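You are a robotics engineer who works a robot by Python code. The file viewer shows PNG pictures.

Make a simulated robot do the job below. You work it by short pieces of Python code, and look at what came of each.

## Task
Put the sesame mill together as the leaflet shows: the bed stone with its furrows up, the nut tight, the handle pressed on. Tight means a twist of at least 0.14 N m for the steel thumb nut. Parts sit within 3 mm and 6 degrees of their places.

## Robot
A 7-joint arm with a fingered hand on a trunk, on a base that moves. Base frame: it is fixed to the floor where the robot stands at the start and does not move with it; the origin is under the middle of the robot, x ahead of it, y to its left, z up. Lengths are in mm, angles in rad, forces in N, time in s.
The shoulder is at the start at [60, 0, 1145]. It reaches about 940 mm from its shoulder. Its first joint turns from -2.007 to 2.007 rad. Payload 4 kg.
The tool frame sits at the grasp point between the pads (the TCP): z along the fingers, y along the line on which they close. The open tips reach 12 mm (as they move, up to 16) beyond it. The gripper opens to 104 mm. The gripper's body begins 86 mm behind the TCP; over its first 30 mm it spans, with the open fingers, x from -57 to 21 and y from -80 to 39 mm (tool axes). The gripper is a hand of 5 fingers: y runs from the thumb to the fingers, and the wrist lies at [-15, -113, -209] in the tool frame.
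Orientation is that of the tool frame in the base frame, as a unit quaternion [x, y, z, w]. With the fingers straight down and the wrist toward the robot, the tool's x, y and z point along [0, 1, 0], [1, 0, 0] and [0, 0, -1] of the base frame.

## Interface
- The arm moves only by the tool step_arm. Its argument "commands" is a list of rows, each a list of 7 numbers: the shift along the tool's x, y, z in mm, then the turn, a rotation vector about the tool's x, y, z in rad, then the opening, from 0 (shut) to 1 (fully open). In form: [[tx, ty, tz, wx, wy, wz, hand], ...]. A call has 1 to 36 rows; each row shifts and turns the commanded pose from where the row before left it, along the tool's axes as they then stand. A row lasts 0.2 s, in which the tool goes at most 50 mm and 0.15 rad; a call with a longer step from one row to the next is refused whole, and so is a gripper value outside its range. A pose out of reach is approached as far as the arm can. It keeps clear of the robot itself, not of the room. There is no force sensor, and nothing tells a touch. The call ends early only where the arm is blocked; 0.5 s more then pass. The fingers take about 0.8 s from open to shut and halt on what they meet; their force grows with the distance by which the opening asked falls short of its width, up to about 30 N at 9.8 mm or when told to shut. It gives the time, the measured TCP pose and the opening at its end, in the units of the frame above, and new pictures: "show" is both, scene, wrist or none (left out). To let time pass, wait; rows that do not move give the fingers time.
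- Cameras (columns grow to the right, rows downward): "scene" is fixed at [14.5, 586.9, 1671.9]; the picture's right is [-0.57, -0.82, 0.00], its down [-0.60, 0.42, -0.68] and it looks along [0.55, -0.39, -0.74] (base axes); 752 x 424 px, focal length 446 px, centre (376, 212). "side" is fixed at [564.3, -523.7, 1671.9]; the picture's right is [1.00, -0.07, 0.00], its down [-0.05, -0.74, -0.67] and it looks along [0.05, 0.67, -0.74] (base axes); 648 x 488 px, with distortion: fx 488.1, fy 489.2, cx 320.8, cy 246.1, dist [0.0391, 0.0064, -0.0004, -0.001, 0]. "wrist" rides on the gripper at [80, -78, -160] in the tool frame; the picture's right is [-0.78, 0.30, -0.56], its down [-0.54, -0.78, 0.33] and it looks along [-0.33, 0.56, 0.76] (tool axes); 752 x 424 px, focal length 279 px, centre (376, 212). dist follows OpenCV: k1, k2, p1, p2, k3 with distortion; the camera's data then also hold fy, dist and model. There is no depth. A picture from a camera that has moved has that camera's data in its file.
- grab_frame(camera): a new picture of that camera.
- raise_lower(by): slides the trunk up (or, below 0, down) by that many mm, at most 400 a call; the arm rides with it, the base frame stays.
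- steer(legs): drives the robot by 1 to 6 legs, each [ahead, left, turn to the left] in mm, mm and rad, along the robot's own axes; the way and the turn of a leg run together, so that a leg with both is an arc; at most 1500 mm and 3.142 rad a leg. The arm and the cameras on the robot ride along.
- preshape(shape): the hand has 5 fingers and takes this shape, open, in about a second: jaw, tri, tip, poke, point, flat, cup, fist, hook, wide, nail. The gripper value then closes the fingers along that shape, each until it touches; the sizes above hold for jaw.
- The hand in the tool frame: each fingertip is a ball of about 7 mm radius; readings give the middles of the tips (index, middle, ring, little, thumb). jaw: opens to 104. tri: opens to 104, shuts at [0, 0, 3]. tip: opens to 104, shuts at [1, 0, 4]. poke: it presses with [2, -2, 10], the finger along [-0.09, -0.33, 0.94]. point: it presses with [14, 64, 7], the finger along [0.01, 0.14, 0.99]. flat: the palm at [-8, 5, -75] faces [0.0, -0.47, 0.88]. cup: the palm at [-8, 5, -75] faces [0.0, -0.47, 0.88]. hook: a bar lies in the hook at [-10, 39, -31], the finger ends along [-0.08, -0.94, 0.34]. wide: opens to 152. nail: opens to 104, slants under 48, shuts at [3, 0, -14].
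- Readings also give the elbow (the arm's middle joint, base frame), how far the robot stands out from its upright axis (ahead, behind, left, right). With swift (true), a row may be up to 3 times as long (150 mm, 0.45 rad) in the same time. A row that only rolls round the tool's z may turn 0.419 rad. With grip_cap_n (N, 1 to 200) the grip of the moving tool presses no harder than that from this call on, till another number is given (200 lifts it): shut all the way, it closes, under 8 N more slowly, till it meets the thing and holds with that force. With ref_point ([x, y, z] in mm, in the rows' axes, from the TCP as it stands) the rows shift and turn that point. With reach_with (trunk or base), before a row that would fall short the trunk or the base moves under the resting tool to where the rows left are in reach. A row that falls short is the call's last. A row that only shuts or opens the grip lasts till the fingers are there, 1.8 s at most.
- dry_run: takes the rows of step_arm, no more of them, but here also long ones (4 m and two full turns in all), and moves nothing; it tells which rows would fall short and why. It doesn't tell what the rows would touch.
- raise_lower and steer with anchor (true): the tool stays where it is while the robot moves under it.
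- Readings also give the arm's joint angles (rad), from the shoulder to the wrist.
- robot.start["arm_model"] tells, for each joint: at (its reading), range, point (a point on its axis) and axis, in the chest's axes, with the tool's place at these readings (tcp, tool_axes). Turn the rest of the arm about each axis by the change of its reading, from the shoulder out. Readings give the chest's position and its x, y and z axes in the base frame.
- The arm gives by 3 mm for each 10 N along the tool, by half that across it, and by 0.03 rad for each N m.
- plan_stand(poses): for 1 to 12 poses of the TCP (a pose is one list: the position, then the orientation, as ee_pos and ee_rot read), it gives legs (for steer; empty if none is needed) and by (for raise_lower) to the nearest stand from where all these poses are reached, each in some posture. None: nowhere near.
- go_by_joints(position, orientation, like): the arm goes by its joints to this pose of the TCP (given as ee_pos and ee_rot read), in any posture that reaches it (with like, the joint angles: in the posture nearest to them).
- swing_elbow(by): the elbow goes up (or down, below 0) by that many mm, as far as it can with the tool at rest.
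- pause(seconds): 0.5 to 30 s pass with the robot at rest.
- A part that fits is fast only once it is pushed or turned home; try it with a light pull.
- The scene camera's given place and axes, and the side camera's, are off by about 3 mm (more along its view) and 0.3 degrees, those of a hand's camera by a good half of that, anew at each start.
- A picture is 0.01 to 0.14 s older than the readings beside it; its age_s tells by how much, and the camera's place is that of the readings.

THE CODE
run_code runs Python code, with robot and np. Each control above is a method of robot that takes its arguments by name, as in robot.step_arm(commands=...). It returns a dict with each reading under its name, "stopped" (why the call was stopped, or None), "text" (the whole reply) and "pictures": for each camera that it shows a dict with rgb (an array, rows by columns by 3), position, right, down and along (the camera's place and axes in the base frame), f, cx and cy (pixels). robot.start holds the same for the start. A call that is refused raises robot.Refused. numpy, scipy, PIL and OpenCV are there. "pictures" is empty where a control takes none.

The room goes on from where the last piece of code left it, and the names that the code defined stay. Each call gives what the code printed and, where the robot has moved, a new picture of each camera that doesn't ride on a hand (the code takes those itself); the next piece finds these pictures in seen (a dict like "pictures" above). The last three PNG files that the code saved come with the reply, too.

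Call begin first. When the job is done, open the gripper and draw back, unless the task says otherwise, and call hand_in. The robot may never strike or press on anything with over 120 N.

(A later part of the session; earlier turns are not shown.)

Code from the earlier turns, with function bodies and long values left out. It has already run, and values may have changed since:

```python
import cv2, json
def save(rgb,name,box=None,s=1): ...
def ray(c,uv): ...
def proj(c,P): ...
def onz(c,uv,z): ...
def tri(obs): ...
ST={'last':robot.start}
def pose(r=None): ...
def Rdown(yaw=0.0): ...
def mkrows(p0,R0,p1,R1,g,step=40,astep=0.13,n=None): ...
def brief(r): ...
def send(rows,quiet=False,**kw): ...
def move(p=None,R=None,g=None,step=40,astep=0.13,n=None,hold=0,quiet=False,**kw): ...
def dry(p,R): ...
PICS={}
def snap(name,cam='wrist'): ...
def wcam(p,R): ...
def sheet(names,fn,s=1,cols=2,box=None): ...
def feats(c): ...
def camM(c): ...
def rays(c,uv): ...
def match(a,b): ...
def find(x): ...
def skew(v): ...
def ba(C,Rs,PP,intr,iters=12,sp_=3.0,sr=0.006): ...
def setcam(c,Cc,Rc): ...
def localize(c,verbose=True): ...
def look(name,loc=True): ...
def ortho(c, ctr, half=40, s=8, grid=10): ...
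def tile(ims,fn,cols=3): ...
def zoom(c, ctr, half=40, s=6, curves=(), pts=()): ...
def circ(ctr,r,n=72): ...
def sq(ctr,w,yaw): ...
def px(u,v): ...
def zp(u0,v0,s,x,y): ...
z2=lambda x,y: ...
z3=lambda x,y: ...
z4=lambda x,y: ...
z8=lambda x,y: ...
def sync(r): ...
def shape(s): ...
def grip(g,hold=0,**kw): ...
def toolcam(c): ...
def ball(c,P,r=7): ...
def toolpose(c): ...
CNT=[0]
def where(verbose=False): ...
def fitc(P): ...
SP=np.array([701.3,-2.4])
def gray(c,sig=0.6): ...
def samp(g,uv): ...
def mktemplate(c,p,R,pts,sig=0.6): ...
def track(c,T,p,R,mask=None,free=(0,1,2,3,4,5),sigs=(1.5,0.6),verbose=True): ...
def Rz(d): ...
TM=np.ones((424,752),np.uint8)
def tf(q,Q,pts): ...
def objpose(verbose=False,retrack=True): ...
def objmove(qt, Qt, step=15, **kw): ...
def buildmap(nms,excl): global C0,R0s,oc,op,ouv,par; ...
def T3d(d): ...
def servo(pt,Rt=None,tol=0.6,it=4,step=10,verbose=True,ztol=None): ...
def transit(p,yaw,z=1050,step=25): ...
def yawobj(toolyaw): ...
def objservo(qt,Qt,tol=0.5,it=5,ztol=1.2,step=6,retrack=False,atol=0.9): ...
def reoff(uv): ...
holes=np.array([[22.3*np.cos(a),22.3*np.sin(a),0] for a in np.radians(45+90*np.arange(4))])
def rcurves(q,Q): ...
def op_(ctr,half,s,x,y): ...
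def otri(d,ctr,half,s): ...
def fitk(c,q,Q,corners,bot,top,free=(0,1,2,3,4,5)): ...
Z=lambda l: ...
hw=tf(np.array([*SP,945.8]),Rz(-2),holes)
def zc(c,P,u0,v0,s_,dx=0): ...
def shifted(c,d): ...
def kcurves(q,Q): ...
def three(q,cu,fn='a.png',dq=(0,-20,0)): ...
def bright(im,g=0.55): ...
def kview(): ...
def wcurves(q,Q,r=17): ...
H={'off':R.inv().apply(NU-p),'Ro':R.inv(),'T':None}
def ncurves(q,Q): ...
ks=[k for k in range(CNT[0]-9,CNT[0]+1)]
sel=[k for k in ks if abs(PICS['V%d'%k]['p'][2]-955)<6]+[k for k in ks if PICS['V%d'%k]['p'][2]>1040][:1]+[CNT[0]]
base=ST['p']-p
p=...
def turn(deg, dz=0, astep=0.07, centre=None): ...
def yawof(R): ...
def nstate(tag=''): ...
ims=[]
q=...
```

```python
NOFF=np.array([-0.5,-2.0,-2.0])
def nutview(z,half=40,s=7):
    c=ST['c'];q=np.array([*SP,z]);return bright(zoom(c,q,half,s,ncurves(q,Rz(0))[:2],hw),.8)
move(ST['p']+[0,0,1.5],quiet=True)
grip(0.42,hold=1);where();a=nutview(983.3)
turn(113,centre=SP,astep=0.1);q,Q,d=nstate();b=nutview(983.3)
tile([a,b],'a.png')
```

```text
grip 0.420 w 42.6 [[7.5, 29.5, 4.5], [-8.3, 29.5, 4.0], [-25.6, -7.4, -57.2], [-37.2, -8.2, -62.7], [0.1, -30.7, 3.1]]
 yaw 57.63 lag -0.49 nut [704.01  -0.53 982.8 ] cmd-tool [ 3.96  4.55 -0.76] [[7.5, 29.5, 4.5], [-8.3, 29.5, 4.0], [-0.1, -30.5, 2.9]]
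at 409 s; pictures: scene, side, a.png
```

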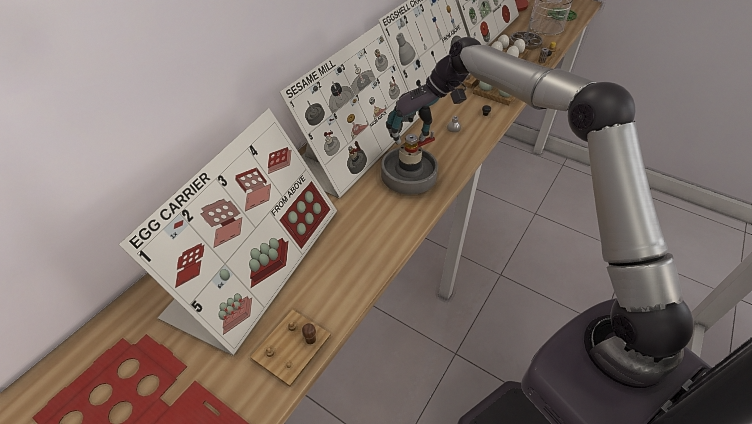

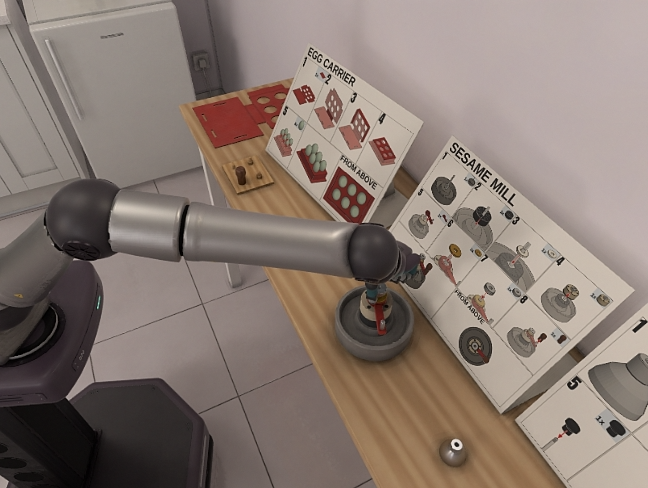

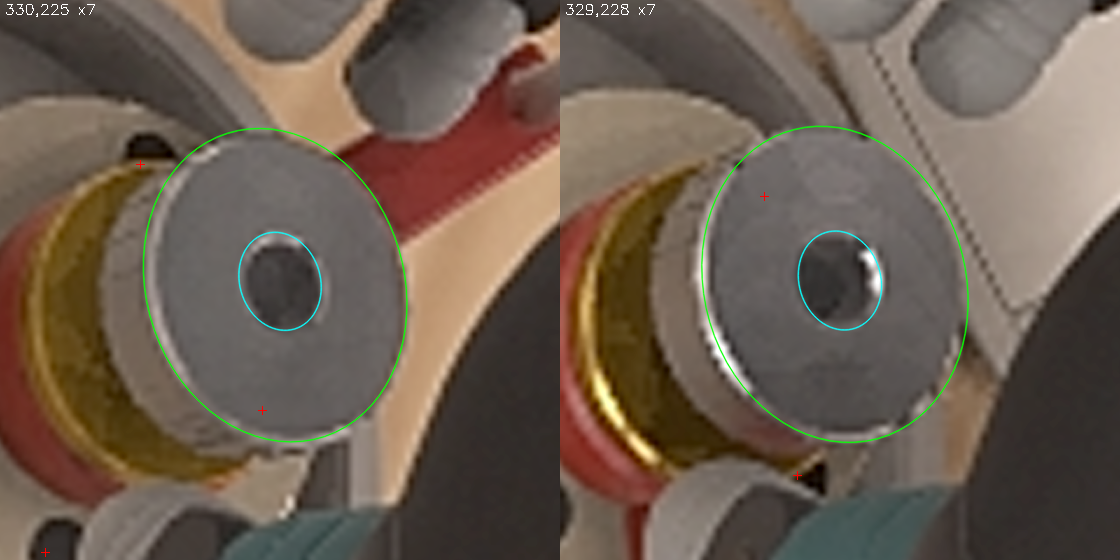

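```python
g2x,g2y=np.meshgrid(np.arange(-17,17.1,.35),np.arange(-17,17.1,.35));r2=np.hypot(g2x,g2y)
mn=((r2>13)&(r2<15.3))|((r2>3.9)&(r2<5.6))
TN_=mktemplate(ST['c'],np.array([*SP,983.3]),Rz(0),np.c_[g2x[mn],g2y[mn],0*g2x[mn]])
NZ=[983.3]; TOT=[110]
def nutz():
    q,_=track(ST['c'],TN_,np.array([*SP,NZ[-1]]),Rz(0),free=(2,),verbose=False);return q[2]
def regrip(yaw=57,cap=6,z=None):
    R=Rdown(yaw);pt=np.array([*SP,z or NZ[-1]])-R.apply(NOFF)
    servo(pt,R,tol=0.7,it=3,verbose=False)
    H['off']=NOFF.copy()
    grip(0.0,hold=1,grip_cap_n=cap)
def crankyaw():
    c=ST['c'];m=np.ones((424,752),np.uint8);m[TM==0]=0
    pc=proj(c,[*SP,975])[0];cv2.circle(m,(int(pc[0]),int(pc[1])),30,0,-1)
    return None
def stroke(chunks=4,deg=114,cap=6,pitch=1.25):
    regrip(cap=cap);where()
    move(ST['p']+[0,0,-0.8],quiet=True);where()
    for k in range(chunks):
        turn(-deg/chunks,dz=-pitch*deg/360/chunks);q,Q,d=nstate('  ')
    a=nutview(NZ[-1],48,5)
    TOT.append(TOT[-1]+deg)
    grip(0.42,hold=1);where()
    turn(deg,centre=SP,astep=0.1);where()
    NZ.append(nutz());print('total',TOT[-1],'nut z %.2f'%NZ[-1])
    return [a,nutview(NZ[-1],48,5)]
ims=[]
for k in range(2): ims+=stroke()
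tile(ims,'a.png',4)
```

```text
grip 0.000 w 20.1 [[9.7, 17.3, 4.9], [-8.9, 17.3, 4.4], [-25.0, -7.5, -59.6], [-36.1, -7.2, -66.7], [-0.1, -21.0, 3.4]]
   yaw 29.29 lag -0.33 nut [701.04  -3.06 982.56] cmd-tool [ 4.75  4.11 -1.07] [[9.6, 16.6, 4.4], [-7.9, 17.1, 4.3], [0.7, -20.9, 2.8]]
   yaw 0.77 lag -0.35 nut [700.84  -3.06 982.78] cmd-tool [ 4.95  4.11 -1.4 ] [[9.6, 16.6, 4.4], [-7.9, 17.1, 4.3], [0.6, -21.5, 2.5]]
   yaw -27.70 lag -0.32 nut [701.06  -3.09 982.7 ] cmd-tool [ 4.72  4.15 -1.42] [[9.0, 15.9, 5.4], [-7.9, 17.1, 4.3], [0.4, -22.1, 2.5]]
   yaw -55.90 lag -0.02 nut [700.3   -2.95 982.57] cmd-tool [ 5.48  4.01 -1.4 ] [[9.0, 15.9, 5.4], [-7.9, 17.1, 4.3], [0.8, -21.9, 2.7]]
grip 0.420 w 42.7 [[9.2, 30.9, 3.7], [-8.9, 29.4, 4.0], [-25.1, -6.8, -55.4], [-37.7, -7.8, -62.0], [-0.4, -30.0, 3.0]]
total 224 nut z 982.93
grip 0.000 w 21.7 [[8.9, 16.9, 4.2], [-9.3, 17.3, 4.5], [-24.5, -7.7, -59.0], [-36.4, -7.7, -65.4], [1.4, -22.4, 2.7]]
   yaw 29.48 lag -0.14 nut [701.57  -2.32 981.94] cmd-tool [ 5.19  3.87 -2.28] [[8.6, 16.0, 4.1], [-9.6, 16.6, 4.2], [-0.1, -22.3, 2.7]]
   yaw 1.11 lag -0.01 nut [701.47  -2.56 981.8 ] cmd-tool [ 5.29  4.11 -2.24] [[8.6, 16.0, 4.1], [-9.6, 16.6, 4.2], [-0.1, -22.3, 2.7]]
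   yaw -27.55 lag -0.17 nut [700.89  -2.92 981.86] cmd-tool [ 5.87  4.47 -2.4 ] [[8.6, 16.0, 4.1], [-9.6, 16.6, 4.2], [-0.1, -22.3, 2.7]]
   yaw -55.98 lag -0.10 nut [701.1   -2.75 981.93] cmd-tool [ 5.66  4.31 -2.58] [[8.6, 16.0, 4.1], [-9.6, 16.6, 4.2], [-1.1, -22.7, 2.7]]
grip 0.420 w 44.1 [[8.7, 28.4, 4.2], [-8.1, 28.4, 4.6], [-24.9, -6.3, -55.9], [-35.9, -7.0, -62.3], [-0.5, -29.8, 4.1]]
total 338 nut z 982.79
at 445 s; pictures: scene, side, a.png
```

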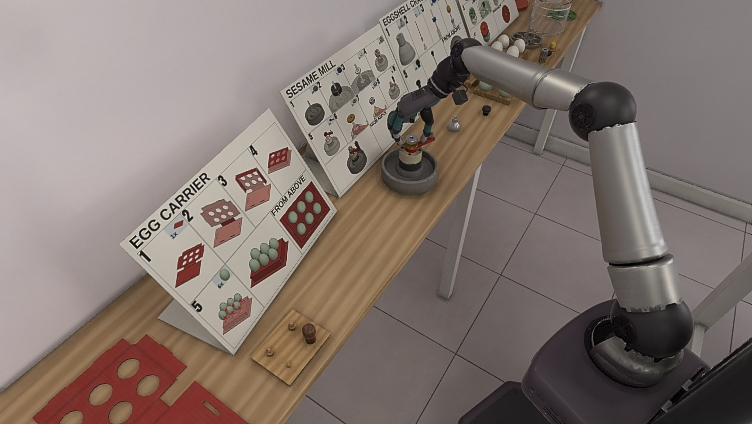

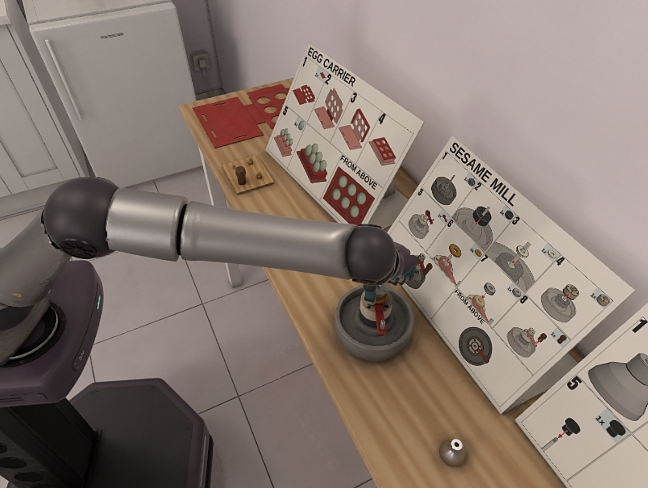

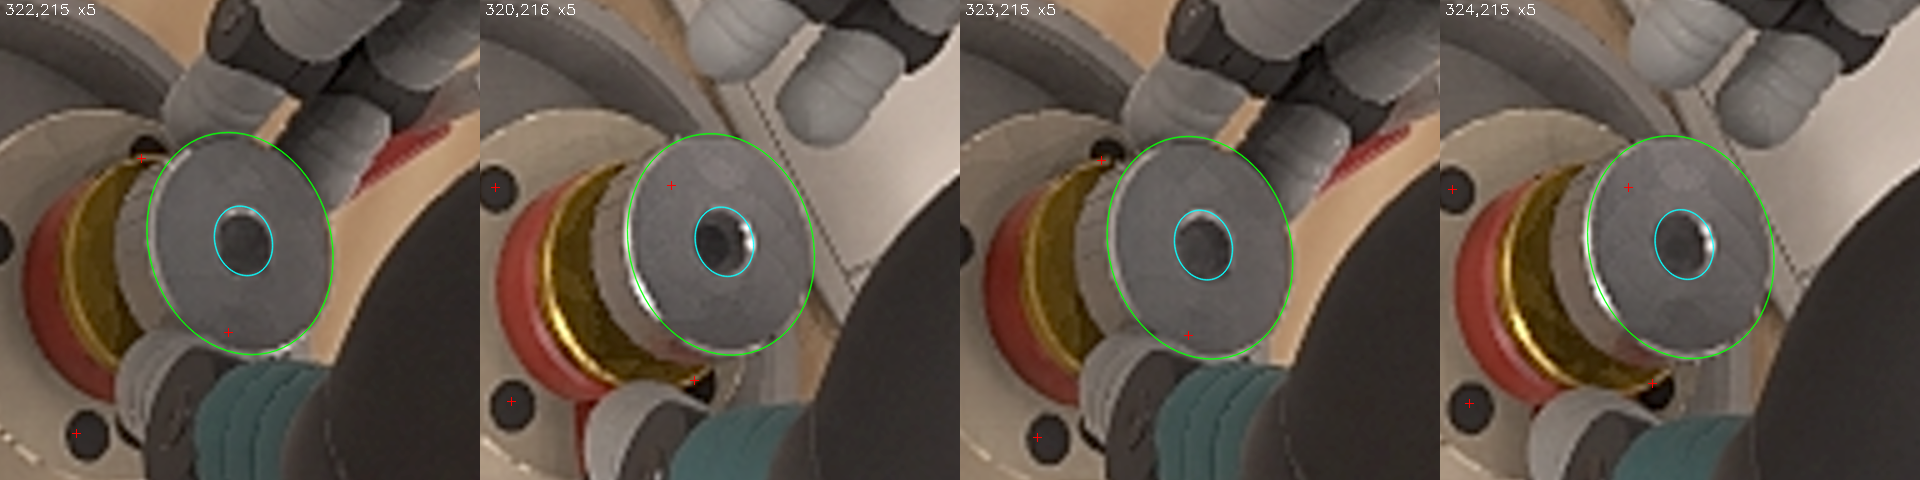

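```python
def nstate(tag=''):
    q,Q,p,R=objpose();d=ST['p']-p
    print(tag,'yaw %.2f'%yawof(R),'lag %.2f'%(yawof(R)-yawof(ST['R'])),'nut',q,'cmd-tool',d);return q,Q,d
def grip(g,hold=0,**kw):
    r=send([[0,0,0,0,0,0,g]]*(1+hold),quiet=True,**kw); print('grip %.2f'%g,'w',r['width'],np.array(r['fingertips'])[[0,1,4]].tolist()); return r
ims=[]
for k in range(4): ims+=stroke(chunks=2)[1:]
tile(ims,'a.png',4)
```

```text
grip 0.00 w 21.6 [[8.7, 16.9, 4.1], [-8.2, 16.8, 4.1], [0.5, -21.3, 2.6]]
   yaw 0.05 lag -0.29 nut [701.62  -3.14 981.84] cmd-tool [ 5.66  4.24 -2.06]
   yaw -57.08 lag -0.42 nut [701.18  -3.04 981.62] cmd-tool [ 6.1   4.17 -2.05]
grip 0.42 w 44.2 [[9.7, 29.4, 4.1], [-8.1, 29.7, 4.4], [-0.1, -29.7, 3.1]]
total 452 nut z 982.22
grip 0.00 w 24.1 [[8.3, 18.1, 3.7], [-8.6, 17.7, 4.4], [-0.1, -21.5, 2.8]]
   yaw 0.14 lag -0.20 nut [700.89  -3.58 982.13] cmd-tool [ 7.01  3.73 -3.  ]
   yaw -56.99 lag -0.33 nut [700.27  -2.72 981.34] cmd-tool [ 7.62  2.89 -2.42]
grip 0.42 w 42.6 [[8.9, 27.8, 3.1], [-8.8, 28.2, 4.1], [-1.1, -29.9, 2.8]]
total 566 nut z 981.68
grip 0.00 w 23.2 [[9.2, 16.4, 3.6], [-7.5, 17.3, 2.8], [-0.6, -21.7, 2.6]]
   yaw 0.24 lag -0.10 nut [701.6   -2.89 980.95] cmd-tool [ 6.88  1.48 -2.75]
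   yaw -56.74 lag -0.08 nut [700.97  -3.09 981.18] cmd-tool [ 7.51  1.7  -3.19]
grip 0.42 w 44.1 [[8.9, 28.8, 4.9], [-8.7, 28.3, 4.4], [0.0, -29.7, 3.4]]
total 680 nut z 981.53
grip 0.00 w 23.2 [[8.0, 17.4, 3.4], [-9.3, 16.7, 4.0], [0.4, -21.3, 3.1]]
   yaw -0.08 lag -0.42 nut [702.17  -2.56 981.18] cmd-tool [ 7.35  1.51 -3.1 ]
   yaw -56.97 lag -0.32 nut [701.44  -2.82 981.28] cmd-tool [ 8.07  1.79 -3.42]
grip 0.42 w 43.3 [[8.3, 28.7, 3.8], [-8.9, 29.5, 4.5], [-0.6, -30.0, 2.6]]
total 794 nut z 981.14
at 512 s; pictures: scene, side, a.png
```

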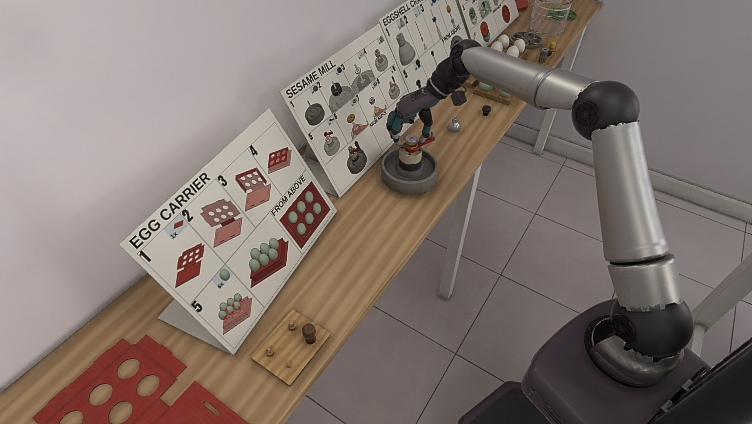

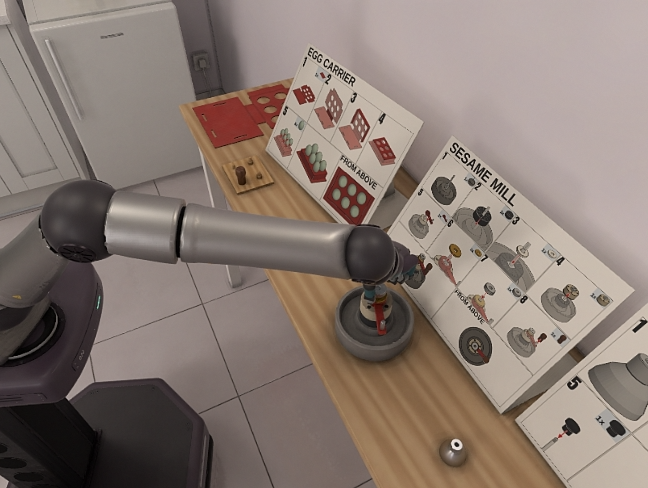

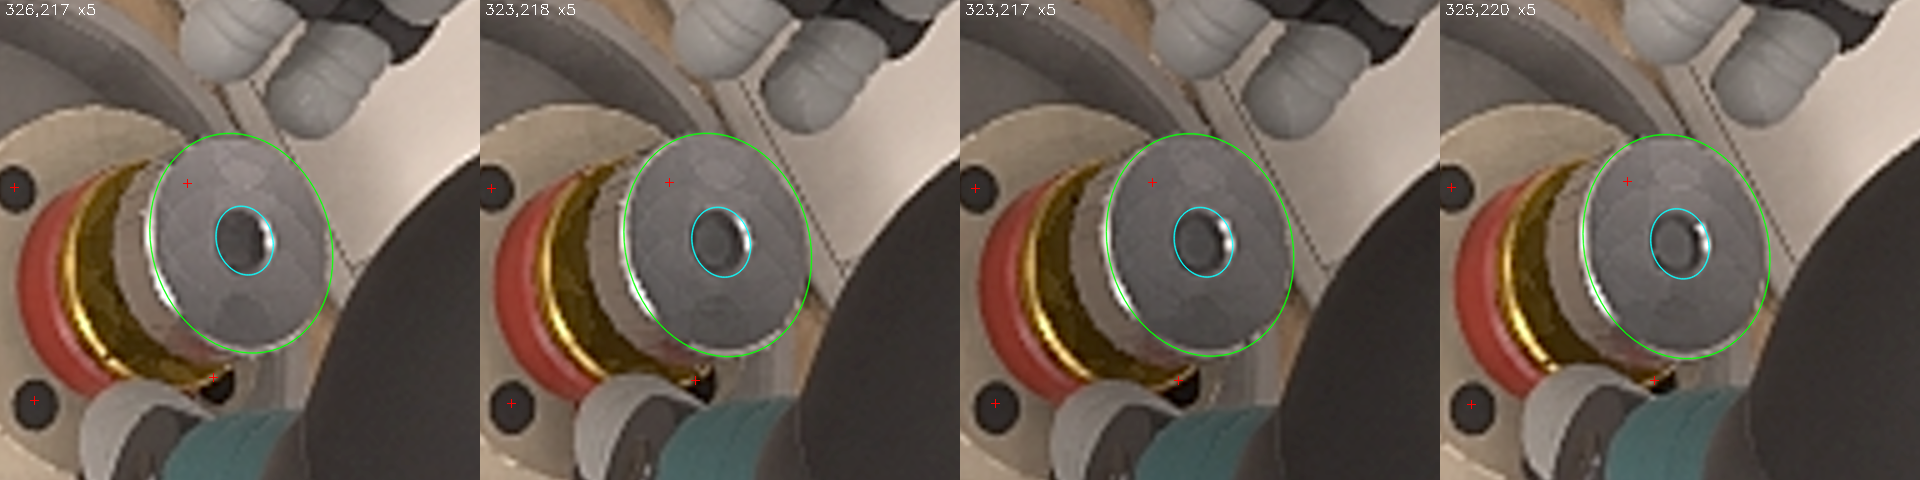

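```python
RY=[-2.0]
TM3=np.ones((424,752),np.uint8);cv2.fillPoly(TM3,[np.array([(752,100),(440,200),(400,262),(380,285),(345,275),(336,295),(338,320),(335,424),(752,424)])],0)
def runyaw(c=None,verbose=False):
    c=c or ST['c'];g=gray(c,1.0);az=np.arctan2(*(c['position'][:2]-SP)[::-1]);best=[]
    for y in RY[-1]+np.arange(-40,40,.25):
        hs=tf(np.array([*SP,947.2])+[-0.6,0,0],Rz(y),holes);v=[]
        for h in hs:
            a=np.arctan2(h[1]-SP[1],h[0]-SP[0]);uv=proj(c,h)[0]
            if np.cos(a-az)>0.45 and TM3[int(uv[1]),int(uv[0])]:
                v.append(samp(g,proj(c,circ(h,5,16))).mean()-samp(g,proj(c,circ(h,2.4,16))).mean())
        best.append((np.mean(v) if v else -1,y))
    return max(best)[::-1]
print([np.round(runyaw(PICS['V%d'%k]),1).tolist() for k in range(CNT[0]-22,CNT[0]+1)])
```

```text
[[-1.0, 63.3], [-0.8, 65.3], [-2.8, 50.3], [-2.5, 53.4], [-1.2, 65.5], [-1.2, 63.1], [-1.2, 63.3], [-0.8, 62.1], [-1.0, 63.2], [-0.8, 64.7], [-2.8, 52.9], [-2.8, 55.9], [-1.0, 57.8], [-1.0, 64.2], [-1.0, 65.6], [-0.8, 65.9], [-1.0, 60.0], [-0.8, 65.6], [-0.8, 62.3], [-0.8, 64.2], [-3.0, 54.5], [-3.5, 52.0], [-1.0, 66.6]]
at 512 s; pictures: none, as the robot has not moved
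```

```python
def stroke(chunks=5,deg=114,cap=6,pitch=1.25):
    regrip(cap=cap);where()
    move(ST['p']+[0,0,-0.6],quiet=True);where()
    done=0;stop=False;log=[]
    for k in range(chunks):
        turn(-deg/chunks,dz=-pitch*deg/360/chunks);done+=deg/chunks
        q,Q,p,R=objpose();y,sc=runyaw();tp=np.array(ST['last']['fingertips'])
        log.append('%.0f: lag %.2f run %.1f tips x %.1f %.1f %.1f'%(yawof(R),yawof(R)-yawof(ST['R']),y,tp[0,0],tp[1,0],tp[4,0]))
        if y<RY[-1]-4 or np.hypot(*(q[:2]-SP))>3: stop=True;break
    print('   ',' | '.join(log))
    TOT.append(TOT[-1]+done)
    grip(0.42,hold=1);where()
    turn(done,centre=SP,astep=0.1);where()
    NZ.append(nutz());print('total',TOT[-1],'nut z %.2f'%NZ[-1],'runner',runyaw()[0])
    return nutview(NZ[-1],48,5),stop
ims=[]
for k in range(4):
    im,stop=stroke();ims.append(im)
    if stop: break
tile(ims,'a.png',4)
```

```text
grip 0.00 w 22.4 [[9.2, 17.6, 4.8], [-8.9, 17.6, 4.0], [-0.1, -22.4, 3.3]]
    34: lag -0.26 run -1.0 tips x 8.5 -8.9 -0.1 | 11: lag -0.30 run -0.8 tips x 9.0 -8.9 0.4 | -11: lag -0.12 run -0.8 tips x 9.0 -10.5 -0.4 | -34: lag -0.39 run -1.2 tips x 9.0 -8.5 -0.4 | -57: lag -0.24 run -2.5 tips x 8.9 -10.1 0.7
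grip 0.42 w 43.2 [[9.1, 28.8, 3.7], [-9.4, 28.7, 3.6], [-0.4, -29.8, 2.9]]
total 908.0 nut z 980.79 runner -0.75
grip 0.00 w 24.1 [[9.2, 17.7, 4.3], [-10.2, 18.1, 2.9], [-0.4, -20.6, 3.1]]
    34: lag -0.32 run -1.0 tips x 9.2 -8.6 -0.4 | 12: lag -0.18 run -1.0 tips x 8.0 -8.6 1.4 | -11: lag -0.20 run -0.5 tips x 8.8 -8.6 1.4 | -34: lag 0.01 run -1.5 tips x 8.8 -8.6 -0.2 | -57: lag -0.04 run -2.8 tips x 7.9 -8.6 -0.2
grip 0.42 w 43.1 [[8.5, 28.0, 4.2], [-8.9, 29.0, 3.7], [-0.3, -30.1, 3.2]]
total 1022.0 nut z 980.33 runner -1.25
grip 0.00 w 23.2 [[8.0, 18.0, 3.7], [-7.1, 16.0, 3.9], [0.3, -21.4, 3.5]]
    34: lag -0.06 run -1.0 tips x 9.2 -7.6 0.3 | 12: lag 0.02 run -0.8 tips x 9.2 -9.3 -1.2 | -11: lag -0.25 run -0.5 tips x 8.8 -9.3 0.2 | -34: lag -0.17 run -1.5 tips x 8.1 -9.3 0.1 | -57: lag -0.14 run -2.8 tips x 9.3 -9.3 -1.2
grip 0.42 w 43.9 [[7.8, 29.5, 3.0], [-9.1, 29.4, 3.9], [-0.1, -29.2, 2.7]]
total 1136.0 nut z 980.08 runner -1.0
grip 0.00 w 22.6 [[8.3, 16.1, 3.8], [-8.8, 15.0, 3.8], [-0.1, -22.3, 3.7]]
    34: lag -0.19 run -1.0 tips x 9.5 -8.8 -0.1 | 11: lag -0.32 run -0.8 tips x 9.5 -9.0 -0.8 | -11: lag -0.35 run -0.5 tips x 9.5 -9.0 -0.8 | -34: lag 0.00 run -1.2 tips x 9.5 -9.0 0.7 | -57: lag -0.25 run -2.8 tips x 9.5 -9.0 -1.3
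grip 0.42 w 44.0 [[8.4, 28.8, 4.1], [-8.4, 28.4, 3.8], [0.3, -30.3, 2.9]]
total 1250.0 nut z 979.98 runner -0.75
at 590 s; pictures: scene, side, a.png
```

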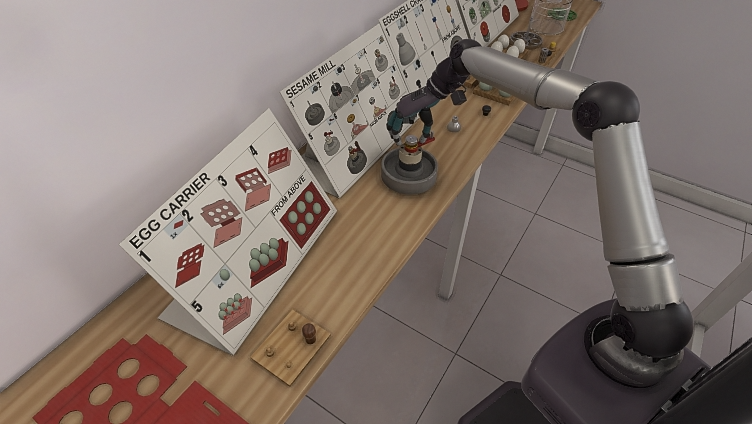

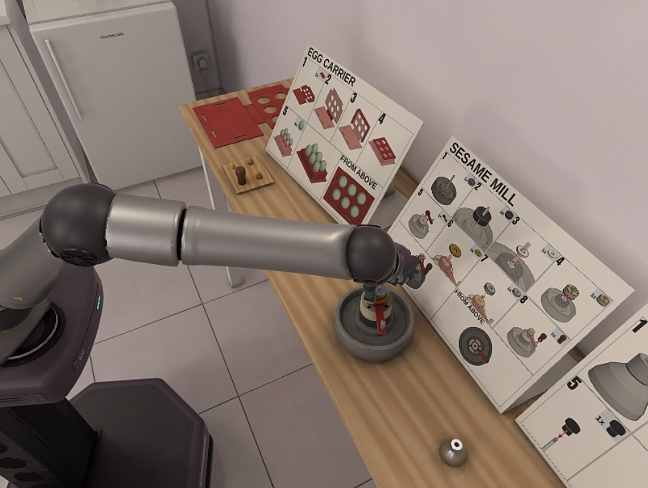

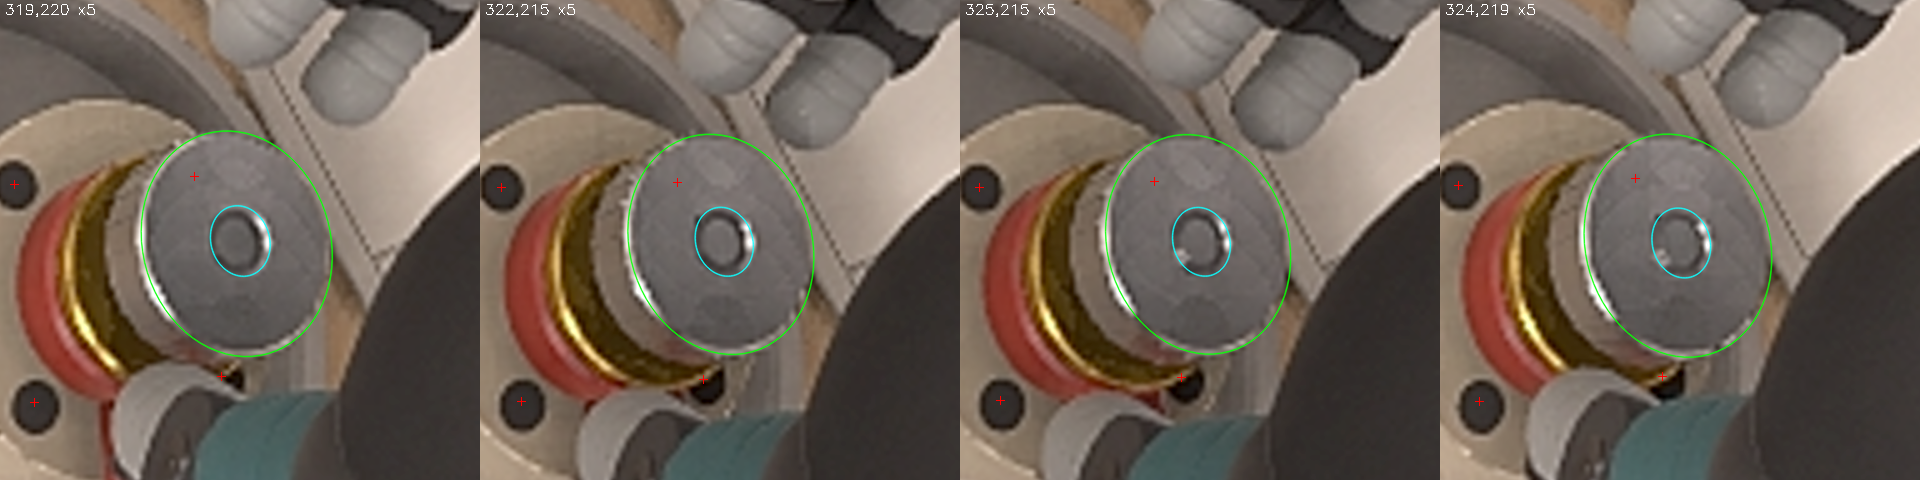

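```python
ims=[]
for k in range(4):
    im,stop=stroke();ims.append(im)
    if stop: break
tile(ims,'a.png',4)
```

```text
grip 0.00 w 21.8 [[8.7, 16.3, 3.8], [-9.3, 16.6, 3.8], [0.5, -21.2, 2.1]]
    34: lag -0.24 run -1.0 tips x 8.7 -9.3 -1.5 | 11: lag -0.24 run -0.8 tips x 8.7 -10.3 -0.3 | -11: lag -0.07 run -0.5 tips x 9.2 -10.3 -1.7 | -34: lag -0.22 run -1.2 tips x 9.4 -9.7 0.0 | -57: lag -0.19 run -2.5 tips x 9.4 -9.7 0.0
grip 0.42 w 44.3 [[9.4, 29.4, 3.5], [-7.9, 29.1, 4.1], [-0.5, -30.6, 3.3]]
total 1364.0 nut z 979.43 runner -1.0
grip 0.00 w 24.7 [[8.7, 17.4, 3.7], [-7.8, 18.0, 3.6], [-0.6, -22.1, 3.0]]
    35: lag -0.14 run -1.0 tips x 9.4 -9.3 -0.6 | 12: lag -0.28 run -0.5 tips x 9.4 -9.3 -1.1 | -11: lag -0.02 run -0.5 tips x 9.4 -9.3 0.4 | -34: lag -0.41 run -1.2 tips x 9.4 -9.6 0.4 | -57: lag -0.11 run -2.8 tips x 9.9 -9.6 -1.0
grip 0.42 w 43.8 [[8.1, 29.3, 3.9], [-8.7, 29.9, 4.3], [0.1, -29.7, 3.1]]
total 1478.0 nut z 978.78 runner -1.0
grip 0.00 w 21.9 [[9.1, 15.4, 3.7], [-9.1, 17.2, 3.9], [0.0, -21.2, 3.4]]
    35: lag -0.01 run -0.8 tips x 9.1 -8.3 -2.6 | 12: lag -0.16 run -0.5 tips x 9.1 -9.4 0.0 | -11: lag -0.16 run -0.5 tips x 9.1 -8.7 -1.8 | -34: lag -0.05 run -1.0 tips x 9.2 -8.2 2.5 | -57: lag 0.01 run -2.5 tips x 8.8 -8.7 0.5
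grip 0.42 w 43.7 [[9.2, 29.1, 3.6], [-8.8, 29.7, 3.6], [-1.4, -31.0, 2.9]]
total 1592.0 nut z 978.76 runner -0.75
grip 0.00 w 23.2 [[7.9, 17.2, 3.8], [-8.3, 16.9, 4.5], [0.4, -21.5, 3.0]]
    35: lag 0.07 run -1.0 tips x 8.4 -8.3 -2.0 | 12: lag -0.14 run -1.0 tips x 8.4 -8.9 -2.9
grip 0.42 w 44.6 [[9.0, 28.3, 4.3], [-9.0, 29.3, 3.7], [-0.3, -30.4, 3.1]]
total 1637.6 nut z 978.62 runner -0.75
at 659 s; pictures: scene, side, a.png
```

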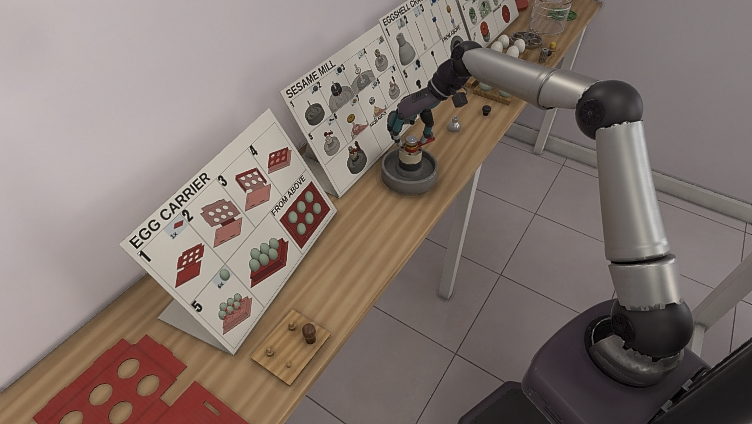

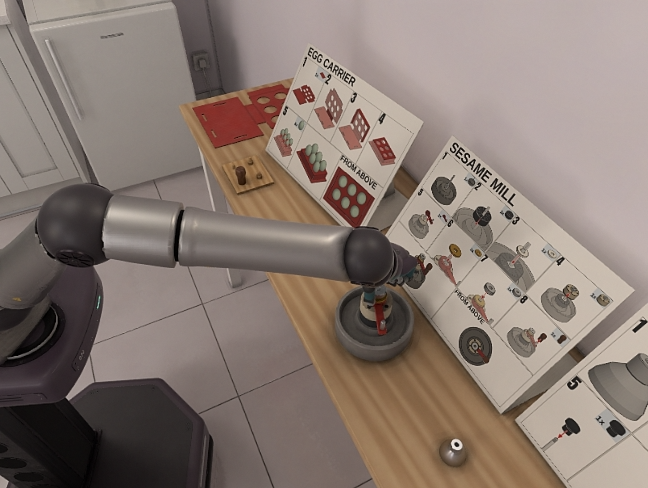

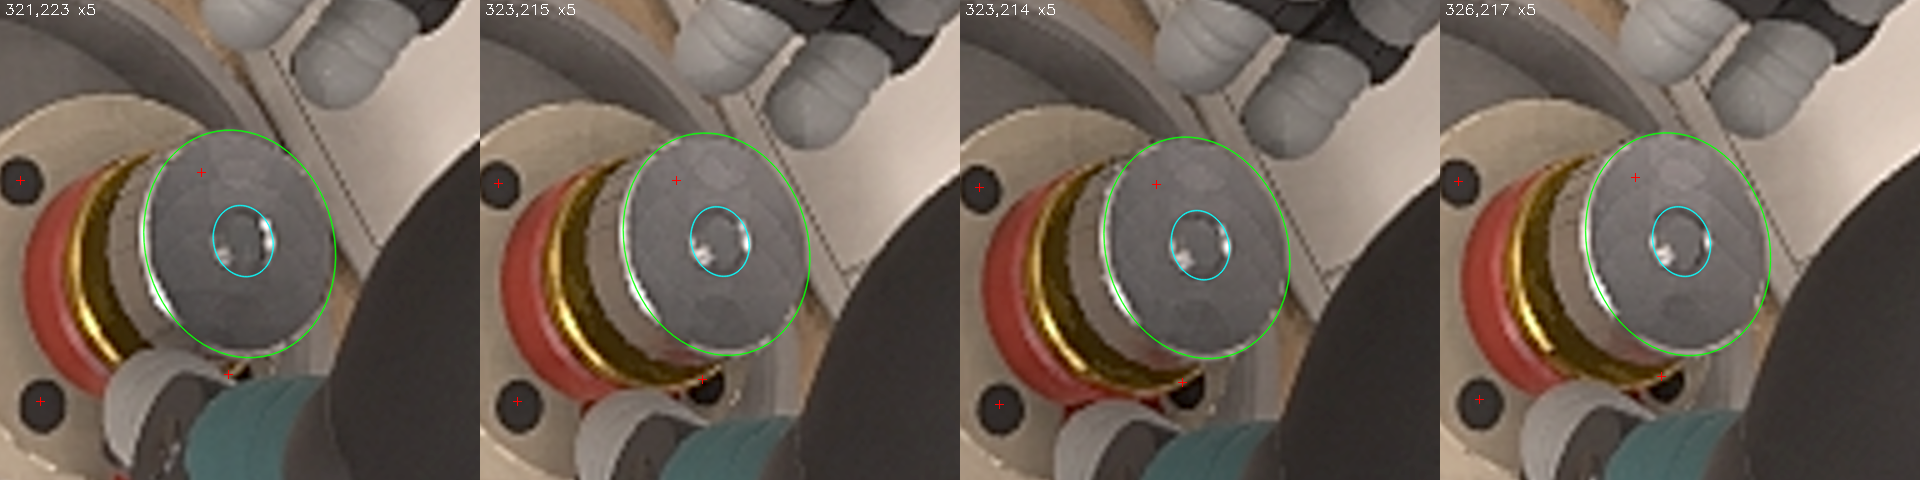

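```python
def tighten(cap,yaw=40,steps=5,deg=7):
    regrip(yaw=yaw,cap=cap,z=978.7);grip(0,hold=2,grip_cap_n=cap);p,R=where();print('start lag %.2f'%(yawof(R)-yawof(ST['R'])),'runner',runyaw()[0])
    ims=[]
    for k in range(steps):
        turn(-deg,astep=0.04,centre=SP)
        q,Q,p,R=objpose();y,sc=runyaw();tp=np.array(ST['last']['fingertips'])
        print('yaw %.1f lag %.2f run %.1f'%(yawof(R),yawof(R)-yawof(ST['R']),y),'nut',q,tp[[0,1,4]].tolist(),ST['last']['width'])
        ims.append(nutview(978.7,48,5))
        if y<RY[-1]-3: break
    y0=yawof(R);p0=p
    grip(0.42,hold=2);p,R=where();print('spring back on letting go: %.3f deg -> %.2f Nm'%(yawof(R)-y0,np.radians(y0-yawof(R))/0.03),p-p0,'runner',runyaw()[0])
    return ims
ims=tighten(14)
tile(ims,'a.png',3)
```

```text
grip 0.00 w 22.3 [[8.5, 15.5, 4.3], [-7.9, 17.1, 4.0], [0.0, -20.7, 3.3]]
grip 0.00 w 22.4 [[8.5, 15.5, 4.3], [-8.9, 15.5, 4.2], [-0.3, -20.8, 3.1]]
start lag -0.18 runner -0.75
yaw 33.4 lag 0.10 run -1.0 nut [700.35  -1.09 978.15] [[9.1, 15.0, 2.6], [-9.2, 16.8, 4.3], [-2.5, -21.1, 2.0]] 22.7
yaw 26.5 lag 0.13 run -0.8 nut [700.7   -1.05 977.95] [[9.1, 15.0, 2.6], [-8.7, 17.2, 3.6], [-3.3, -20.6, 3.3]] 21.9
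yaw 19.4 lag 0.09 run -0.8 nut [700.51   0.39 978.14] [[9.4, 14.5, 2.8], [-9.0, 17.3, 3.7], [3.1, -19.9, 3.7]] 21.8
yaw 12.4 lag 0.06 run -0.5 nut [700.57   1.08 977.92] [[9.4, 14.5, 2.8], [-9.0, 17.3, 3.7], [0.5, -20.9, 2.5]] 22.4
yaw 5.4 lag 0.07 run -0.8 nut [701.54   0.9  978.07] [[8.8, 12.7, 3.1], [-7.5, 17.9, 3.9], [-0.5, -21.8, 2.7]] 22.0
grip 0.42 w 43.8 [[9.3, 29.2, 3.7], [-8.1, 29.5, 4.6], [0.6, -29.6, 3.5]]
spring back on letting go: -0.288 deg -> 0.17 Nm [ 0.52 -2.47  0.17] runner -0.5
at 672 s; pictures: scene, side, a.png
```

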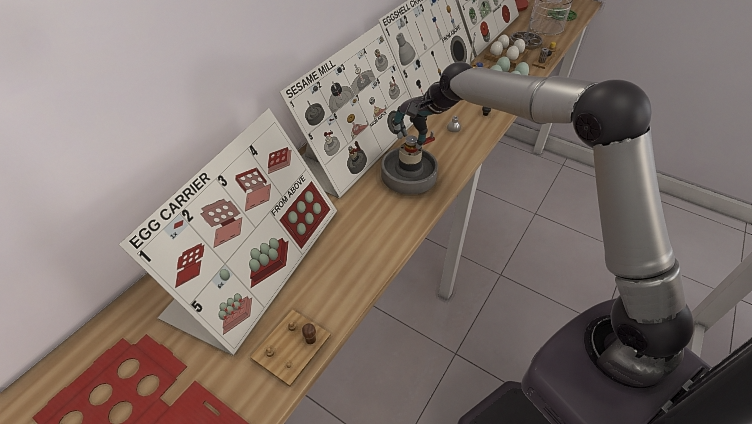

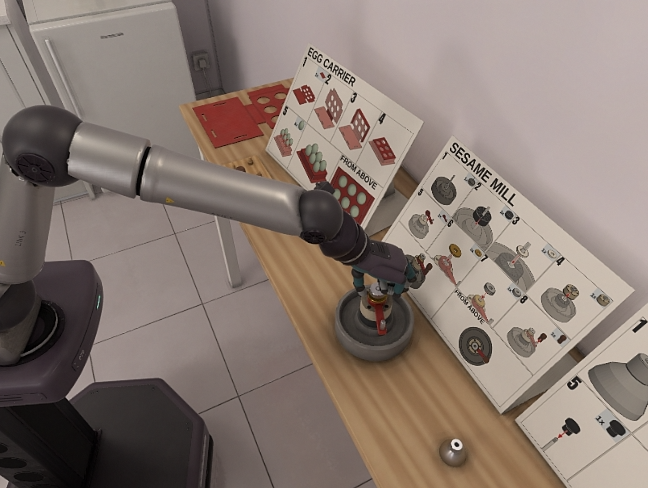

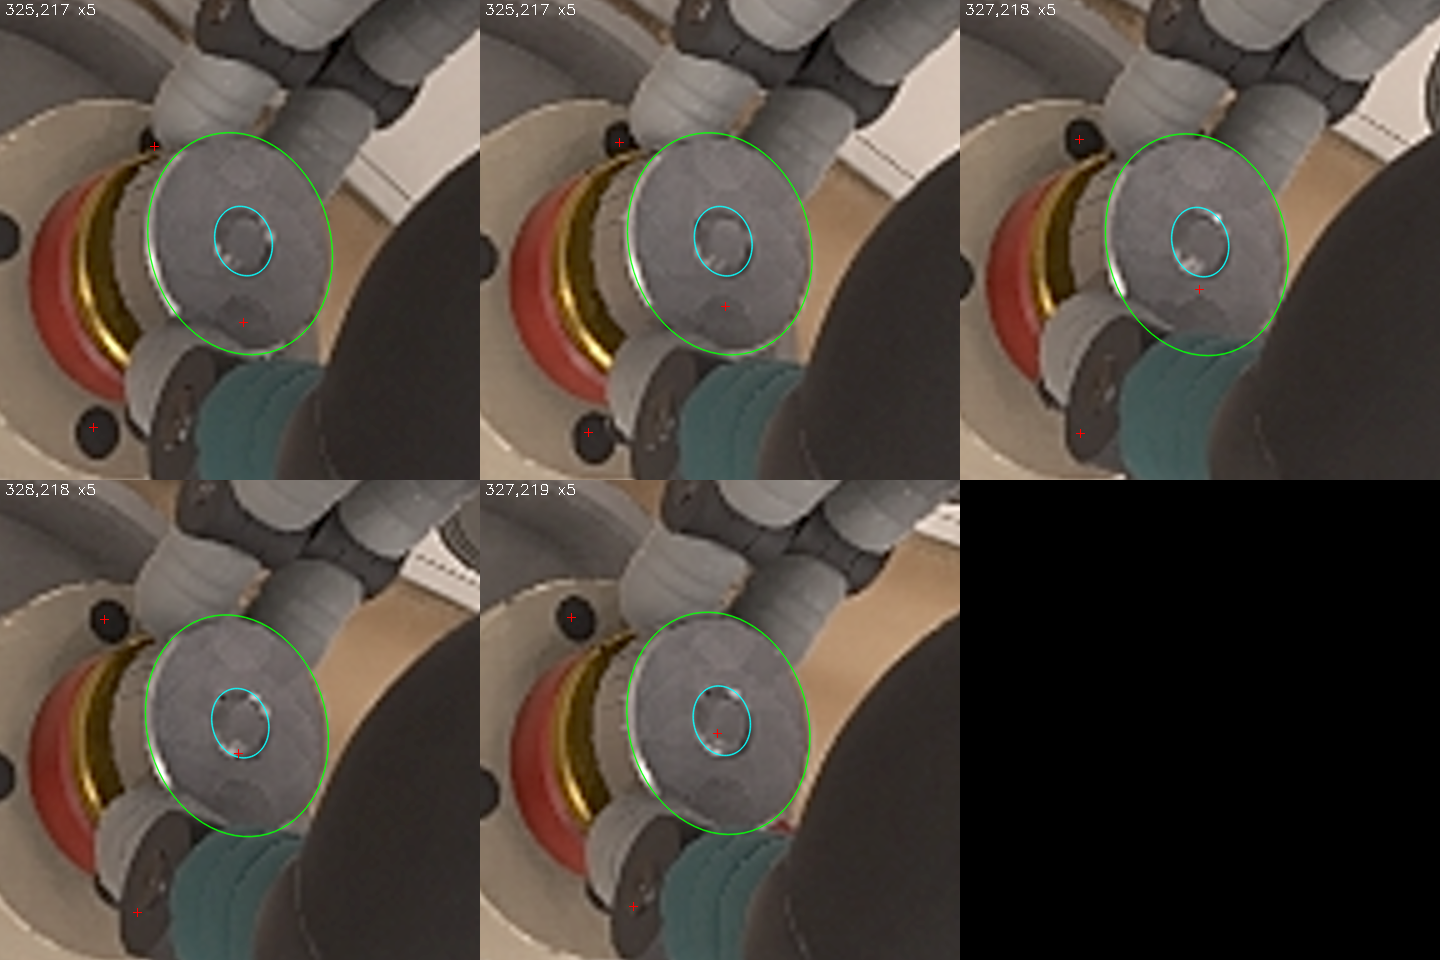

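```python
def tighten(cap,yaw=40,steps=5,deg=7):
    regrip(yaw=yaw,cap=cap,z=978.5);grip(0,hold=2,grip_cap_n=cap);p,R=where();print('start lag %.2f'%(yawof(R)-yawof(ST['R'])),'runner',runyaw()[0])
    ims=[]
    for k in range(steps):
        turn(-deg,astep=0.03,centre=SP)
        q,Q,p,R=objpose();y,sc=runyaw();tp=np.array(ST['last']['fingertips'])
        print('yaw %.1f'%yawof(R),'rot err',np.degrees((R*ST['R'].inv()).as_rotvec()),'run %.1f'%y,'nut',q,tp[[0,1,4]].tolist(),ST['last']['width'])
        ims.append(nutview(978.7,48,5))
        if y<RY[-1]-2: break
    R0_=R;p0=p
    grip(0.42,hold=2);p,R=where();print('spring back on letting go',np.degrees((R*R0_.inv()).as_rotvec()),p-p0,'runner',runyaw()[0],'nut z',nutz())
    return ims
turn(35,centre=SP,astep=0.1)
ims=tighten(26,steps=6,deg=5)
tile(ims,'a.png',3)
```

```text
grip 0.00 w 19.0 [[9.2, 15.3, 3.8], [-9.1, 14.8, 3.8], [-0.7, -21.1, 2.4]]
grip 0.00 w 18.3 [[9.2, 15.3, 3.8], [-9.1, 14.8, 3.8], [-0.7, -21.1, 2.4]]
start lag -0.33 runner -1.0
yaw 35.3 rot err [-0.42  1.14 -0.03] run -0.8 nut [700.87  -1.35 977.96] [[9.1, 13.9, 4.0], [-8.8, 16.3, 4.4], [-2.3, -21.0, 3.3]] 18.3
yaw 30.3 rot err [-0.35  1.08 -0.07] run -0.8 nut [700.58  -0.88 977.53] [[9.0, 12.5, 4.4], [-10.5, 15.1, 3.1], [-2.3, -20.3, 2.2]] 17.8
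yaw 25.5 rot err [-0.32  1.01  0.14] run -0.8 nut [700.69  -0.81 977.82] [[9.2, 13.2, 3.6], [-10.5, 15.1, 3.1], [-3.5, -19.2, 1.8]] 16.8
yaw 20.4 rot err [-0.56  0.8   0.08] run -0.8 nut [701.86  -2.14 978.03] [[9.2, 13.2, 3.6], [-7.9, 15.0, 2.8], [-1.8, -21.1, 2.9]] 16.7
yaw 15.9 rot err [-0.44  0.97  0.55] run -0.8 nut [702.02  -2.23 977.95] [[9.2, 13.2, 3.6], [-7.9, 15.0, 2.8], [-1.8, -21.1, 2.9]] 16.7
yaw 10.2 rot err [-0.6   0.75 -0.1 ] run -0.8 nut [702.68  -6.75 978.31] [[10.6, 15.2, 5.2], [-9.5, 11.6, 1.9], [-0.7, -21.3, 2.9]] 15.7
grip 0.42 w 44.7 [[9.5, 29.2, 4.1], [-8.9, 28.7, 3.4], [1.7, -29.7, 2.5]]
spring back on letting go [ 0.09  0.24 -0.26] [-0.37  4.58  0.2 ] runner -0.75 nut z 978.6036844272826
at 686 s; pictures: scene, side, a.png
```

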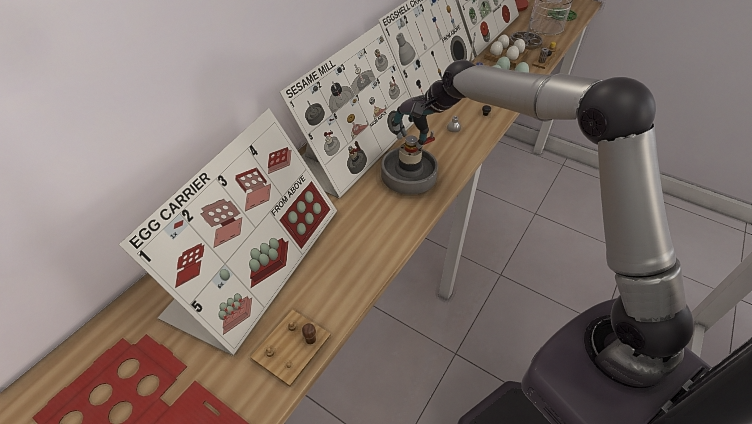

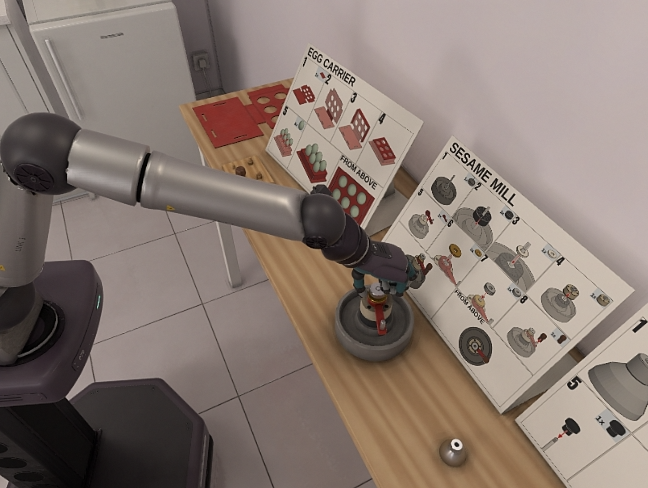

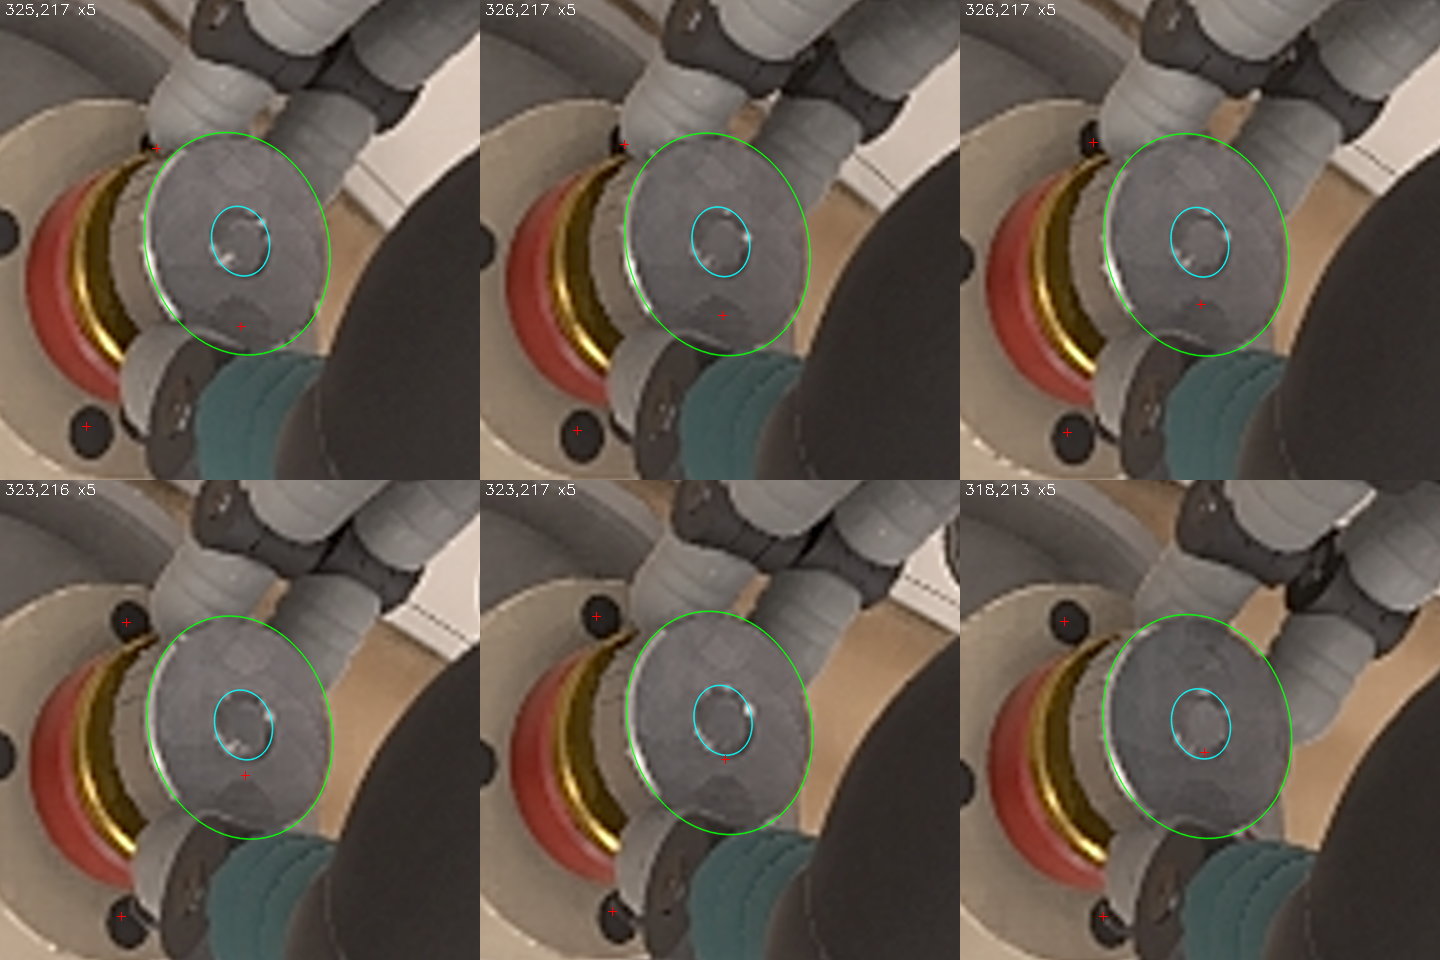

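```python
turn(20,centre=SP,astep=0.1)
ims=tighten(24,yaw=30,steps=3,deg=4.5)
tile(ims,'a.png',3)
```

```text
grip 0.00 w 22.8 [[8.2, 16.1, 3.7], [-8.8, 15.8, 3.5], [-0.5, -20.9, 3.5]]
grip 0.00 w 20.2 [[7.5, 15.5, 3.8], [-8.8, 15.8, 3.5], [0.0, -20.0, 2.6]]
start lag -0.45 runner -0.75
yaw 25.9 rot err [-0.12  0.78  0.05] run -0.8 nut [700.9   -2.06 978.13] [[7.5, 15.5, 3.8], [-8.8, 15.8, 3.5], [-1.4, -20.3, 2.8]] 20.1
yaw 21.4 rot err [-0.11  0.75  0.08] run -1.0 nut [700.23  -1.58 978.18] [[9.0, 15.2, 4.1], [-9.1, 17.0, 3.1], [-3.5, -20.5, 1.5]] 19.8
yaw 17.1 rot err [-0.    0.78  0.27] run -0.8 nut [700.21  -1.25 978.27] [[9.1, 15.6, 3.2], [-9.1, 17.0, 3.1], [-3.7, -20.5, 2.3]] 19.5
grip 0.42 w 44.8 [[8.4, 28.5, 4.7], [-9.3, 29.1, 4.0], [-0.1, -30.3, 3.3]]
spring back on letting go [-0.09  0.06 -0.48] [ 0.22 -0.12  0.6 ] runner -0.75 nut z 978.7269867128133
at 695 s; pictures: scene, side, a.png
```

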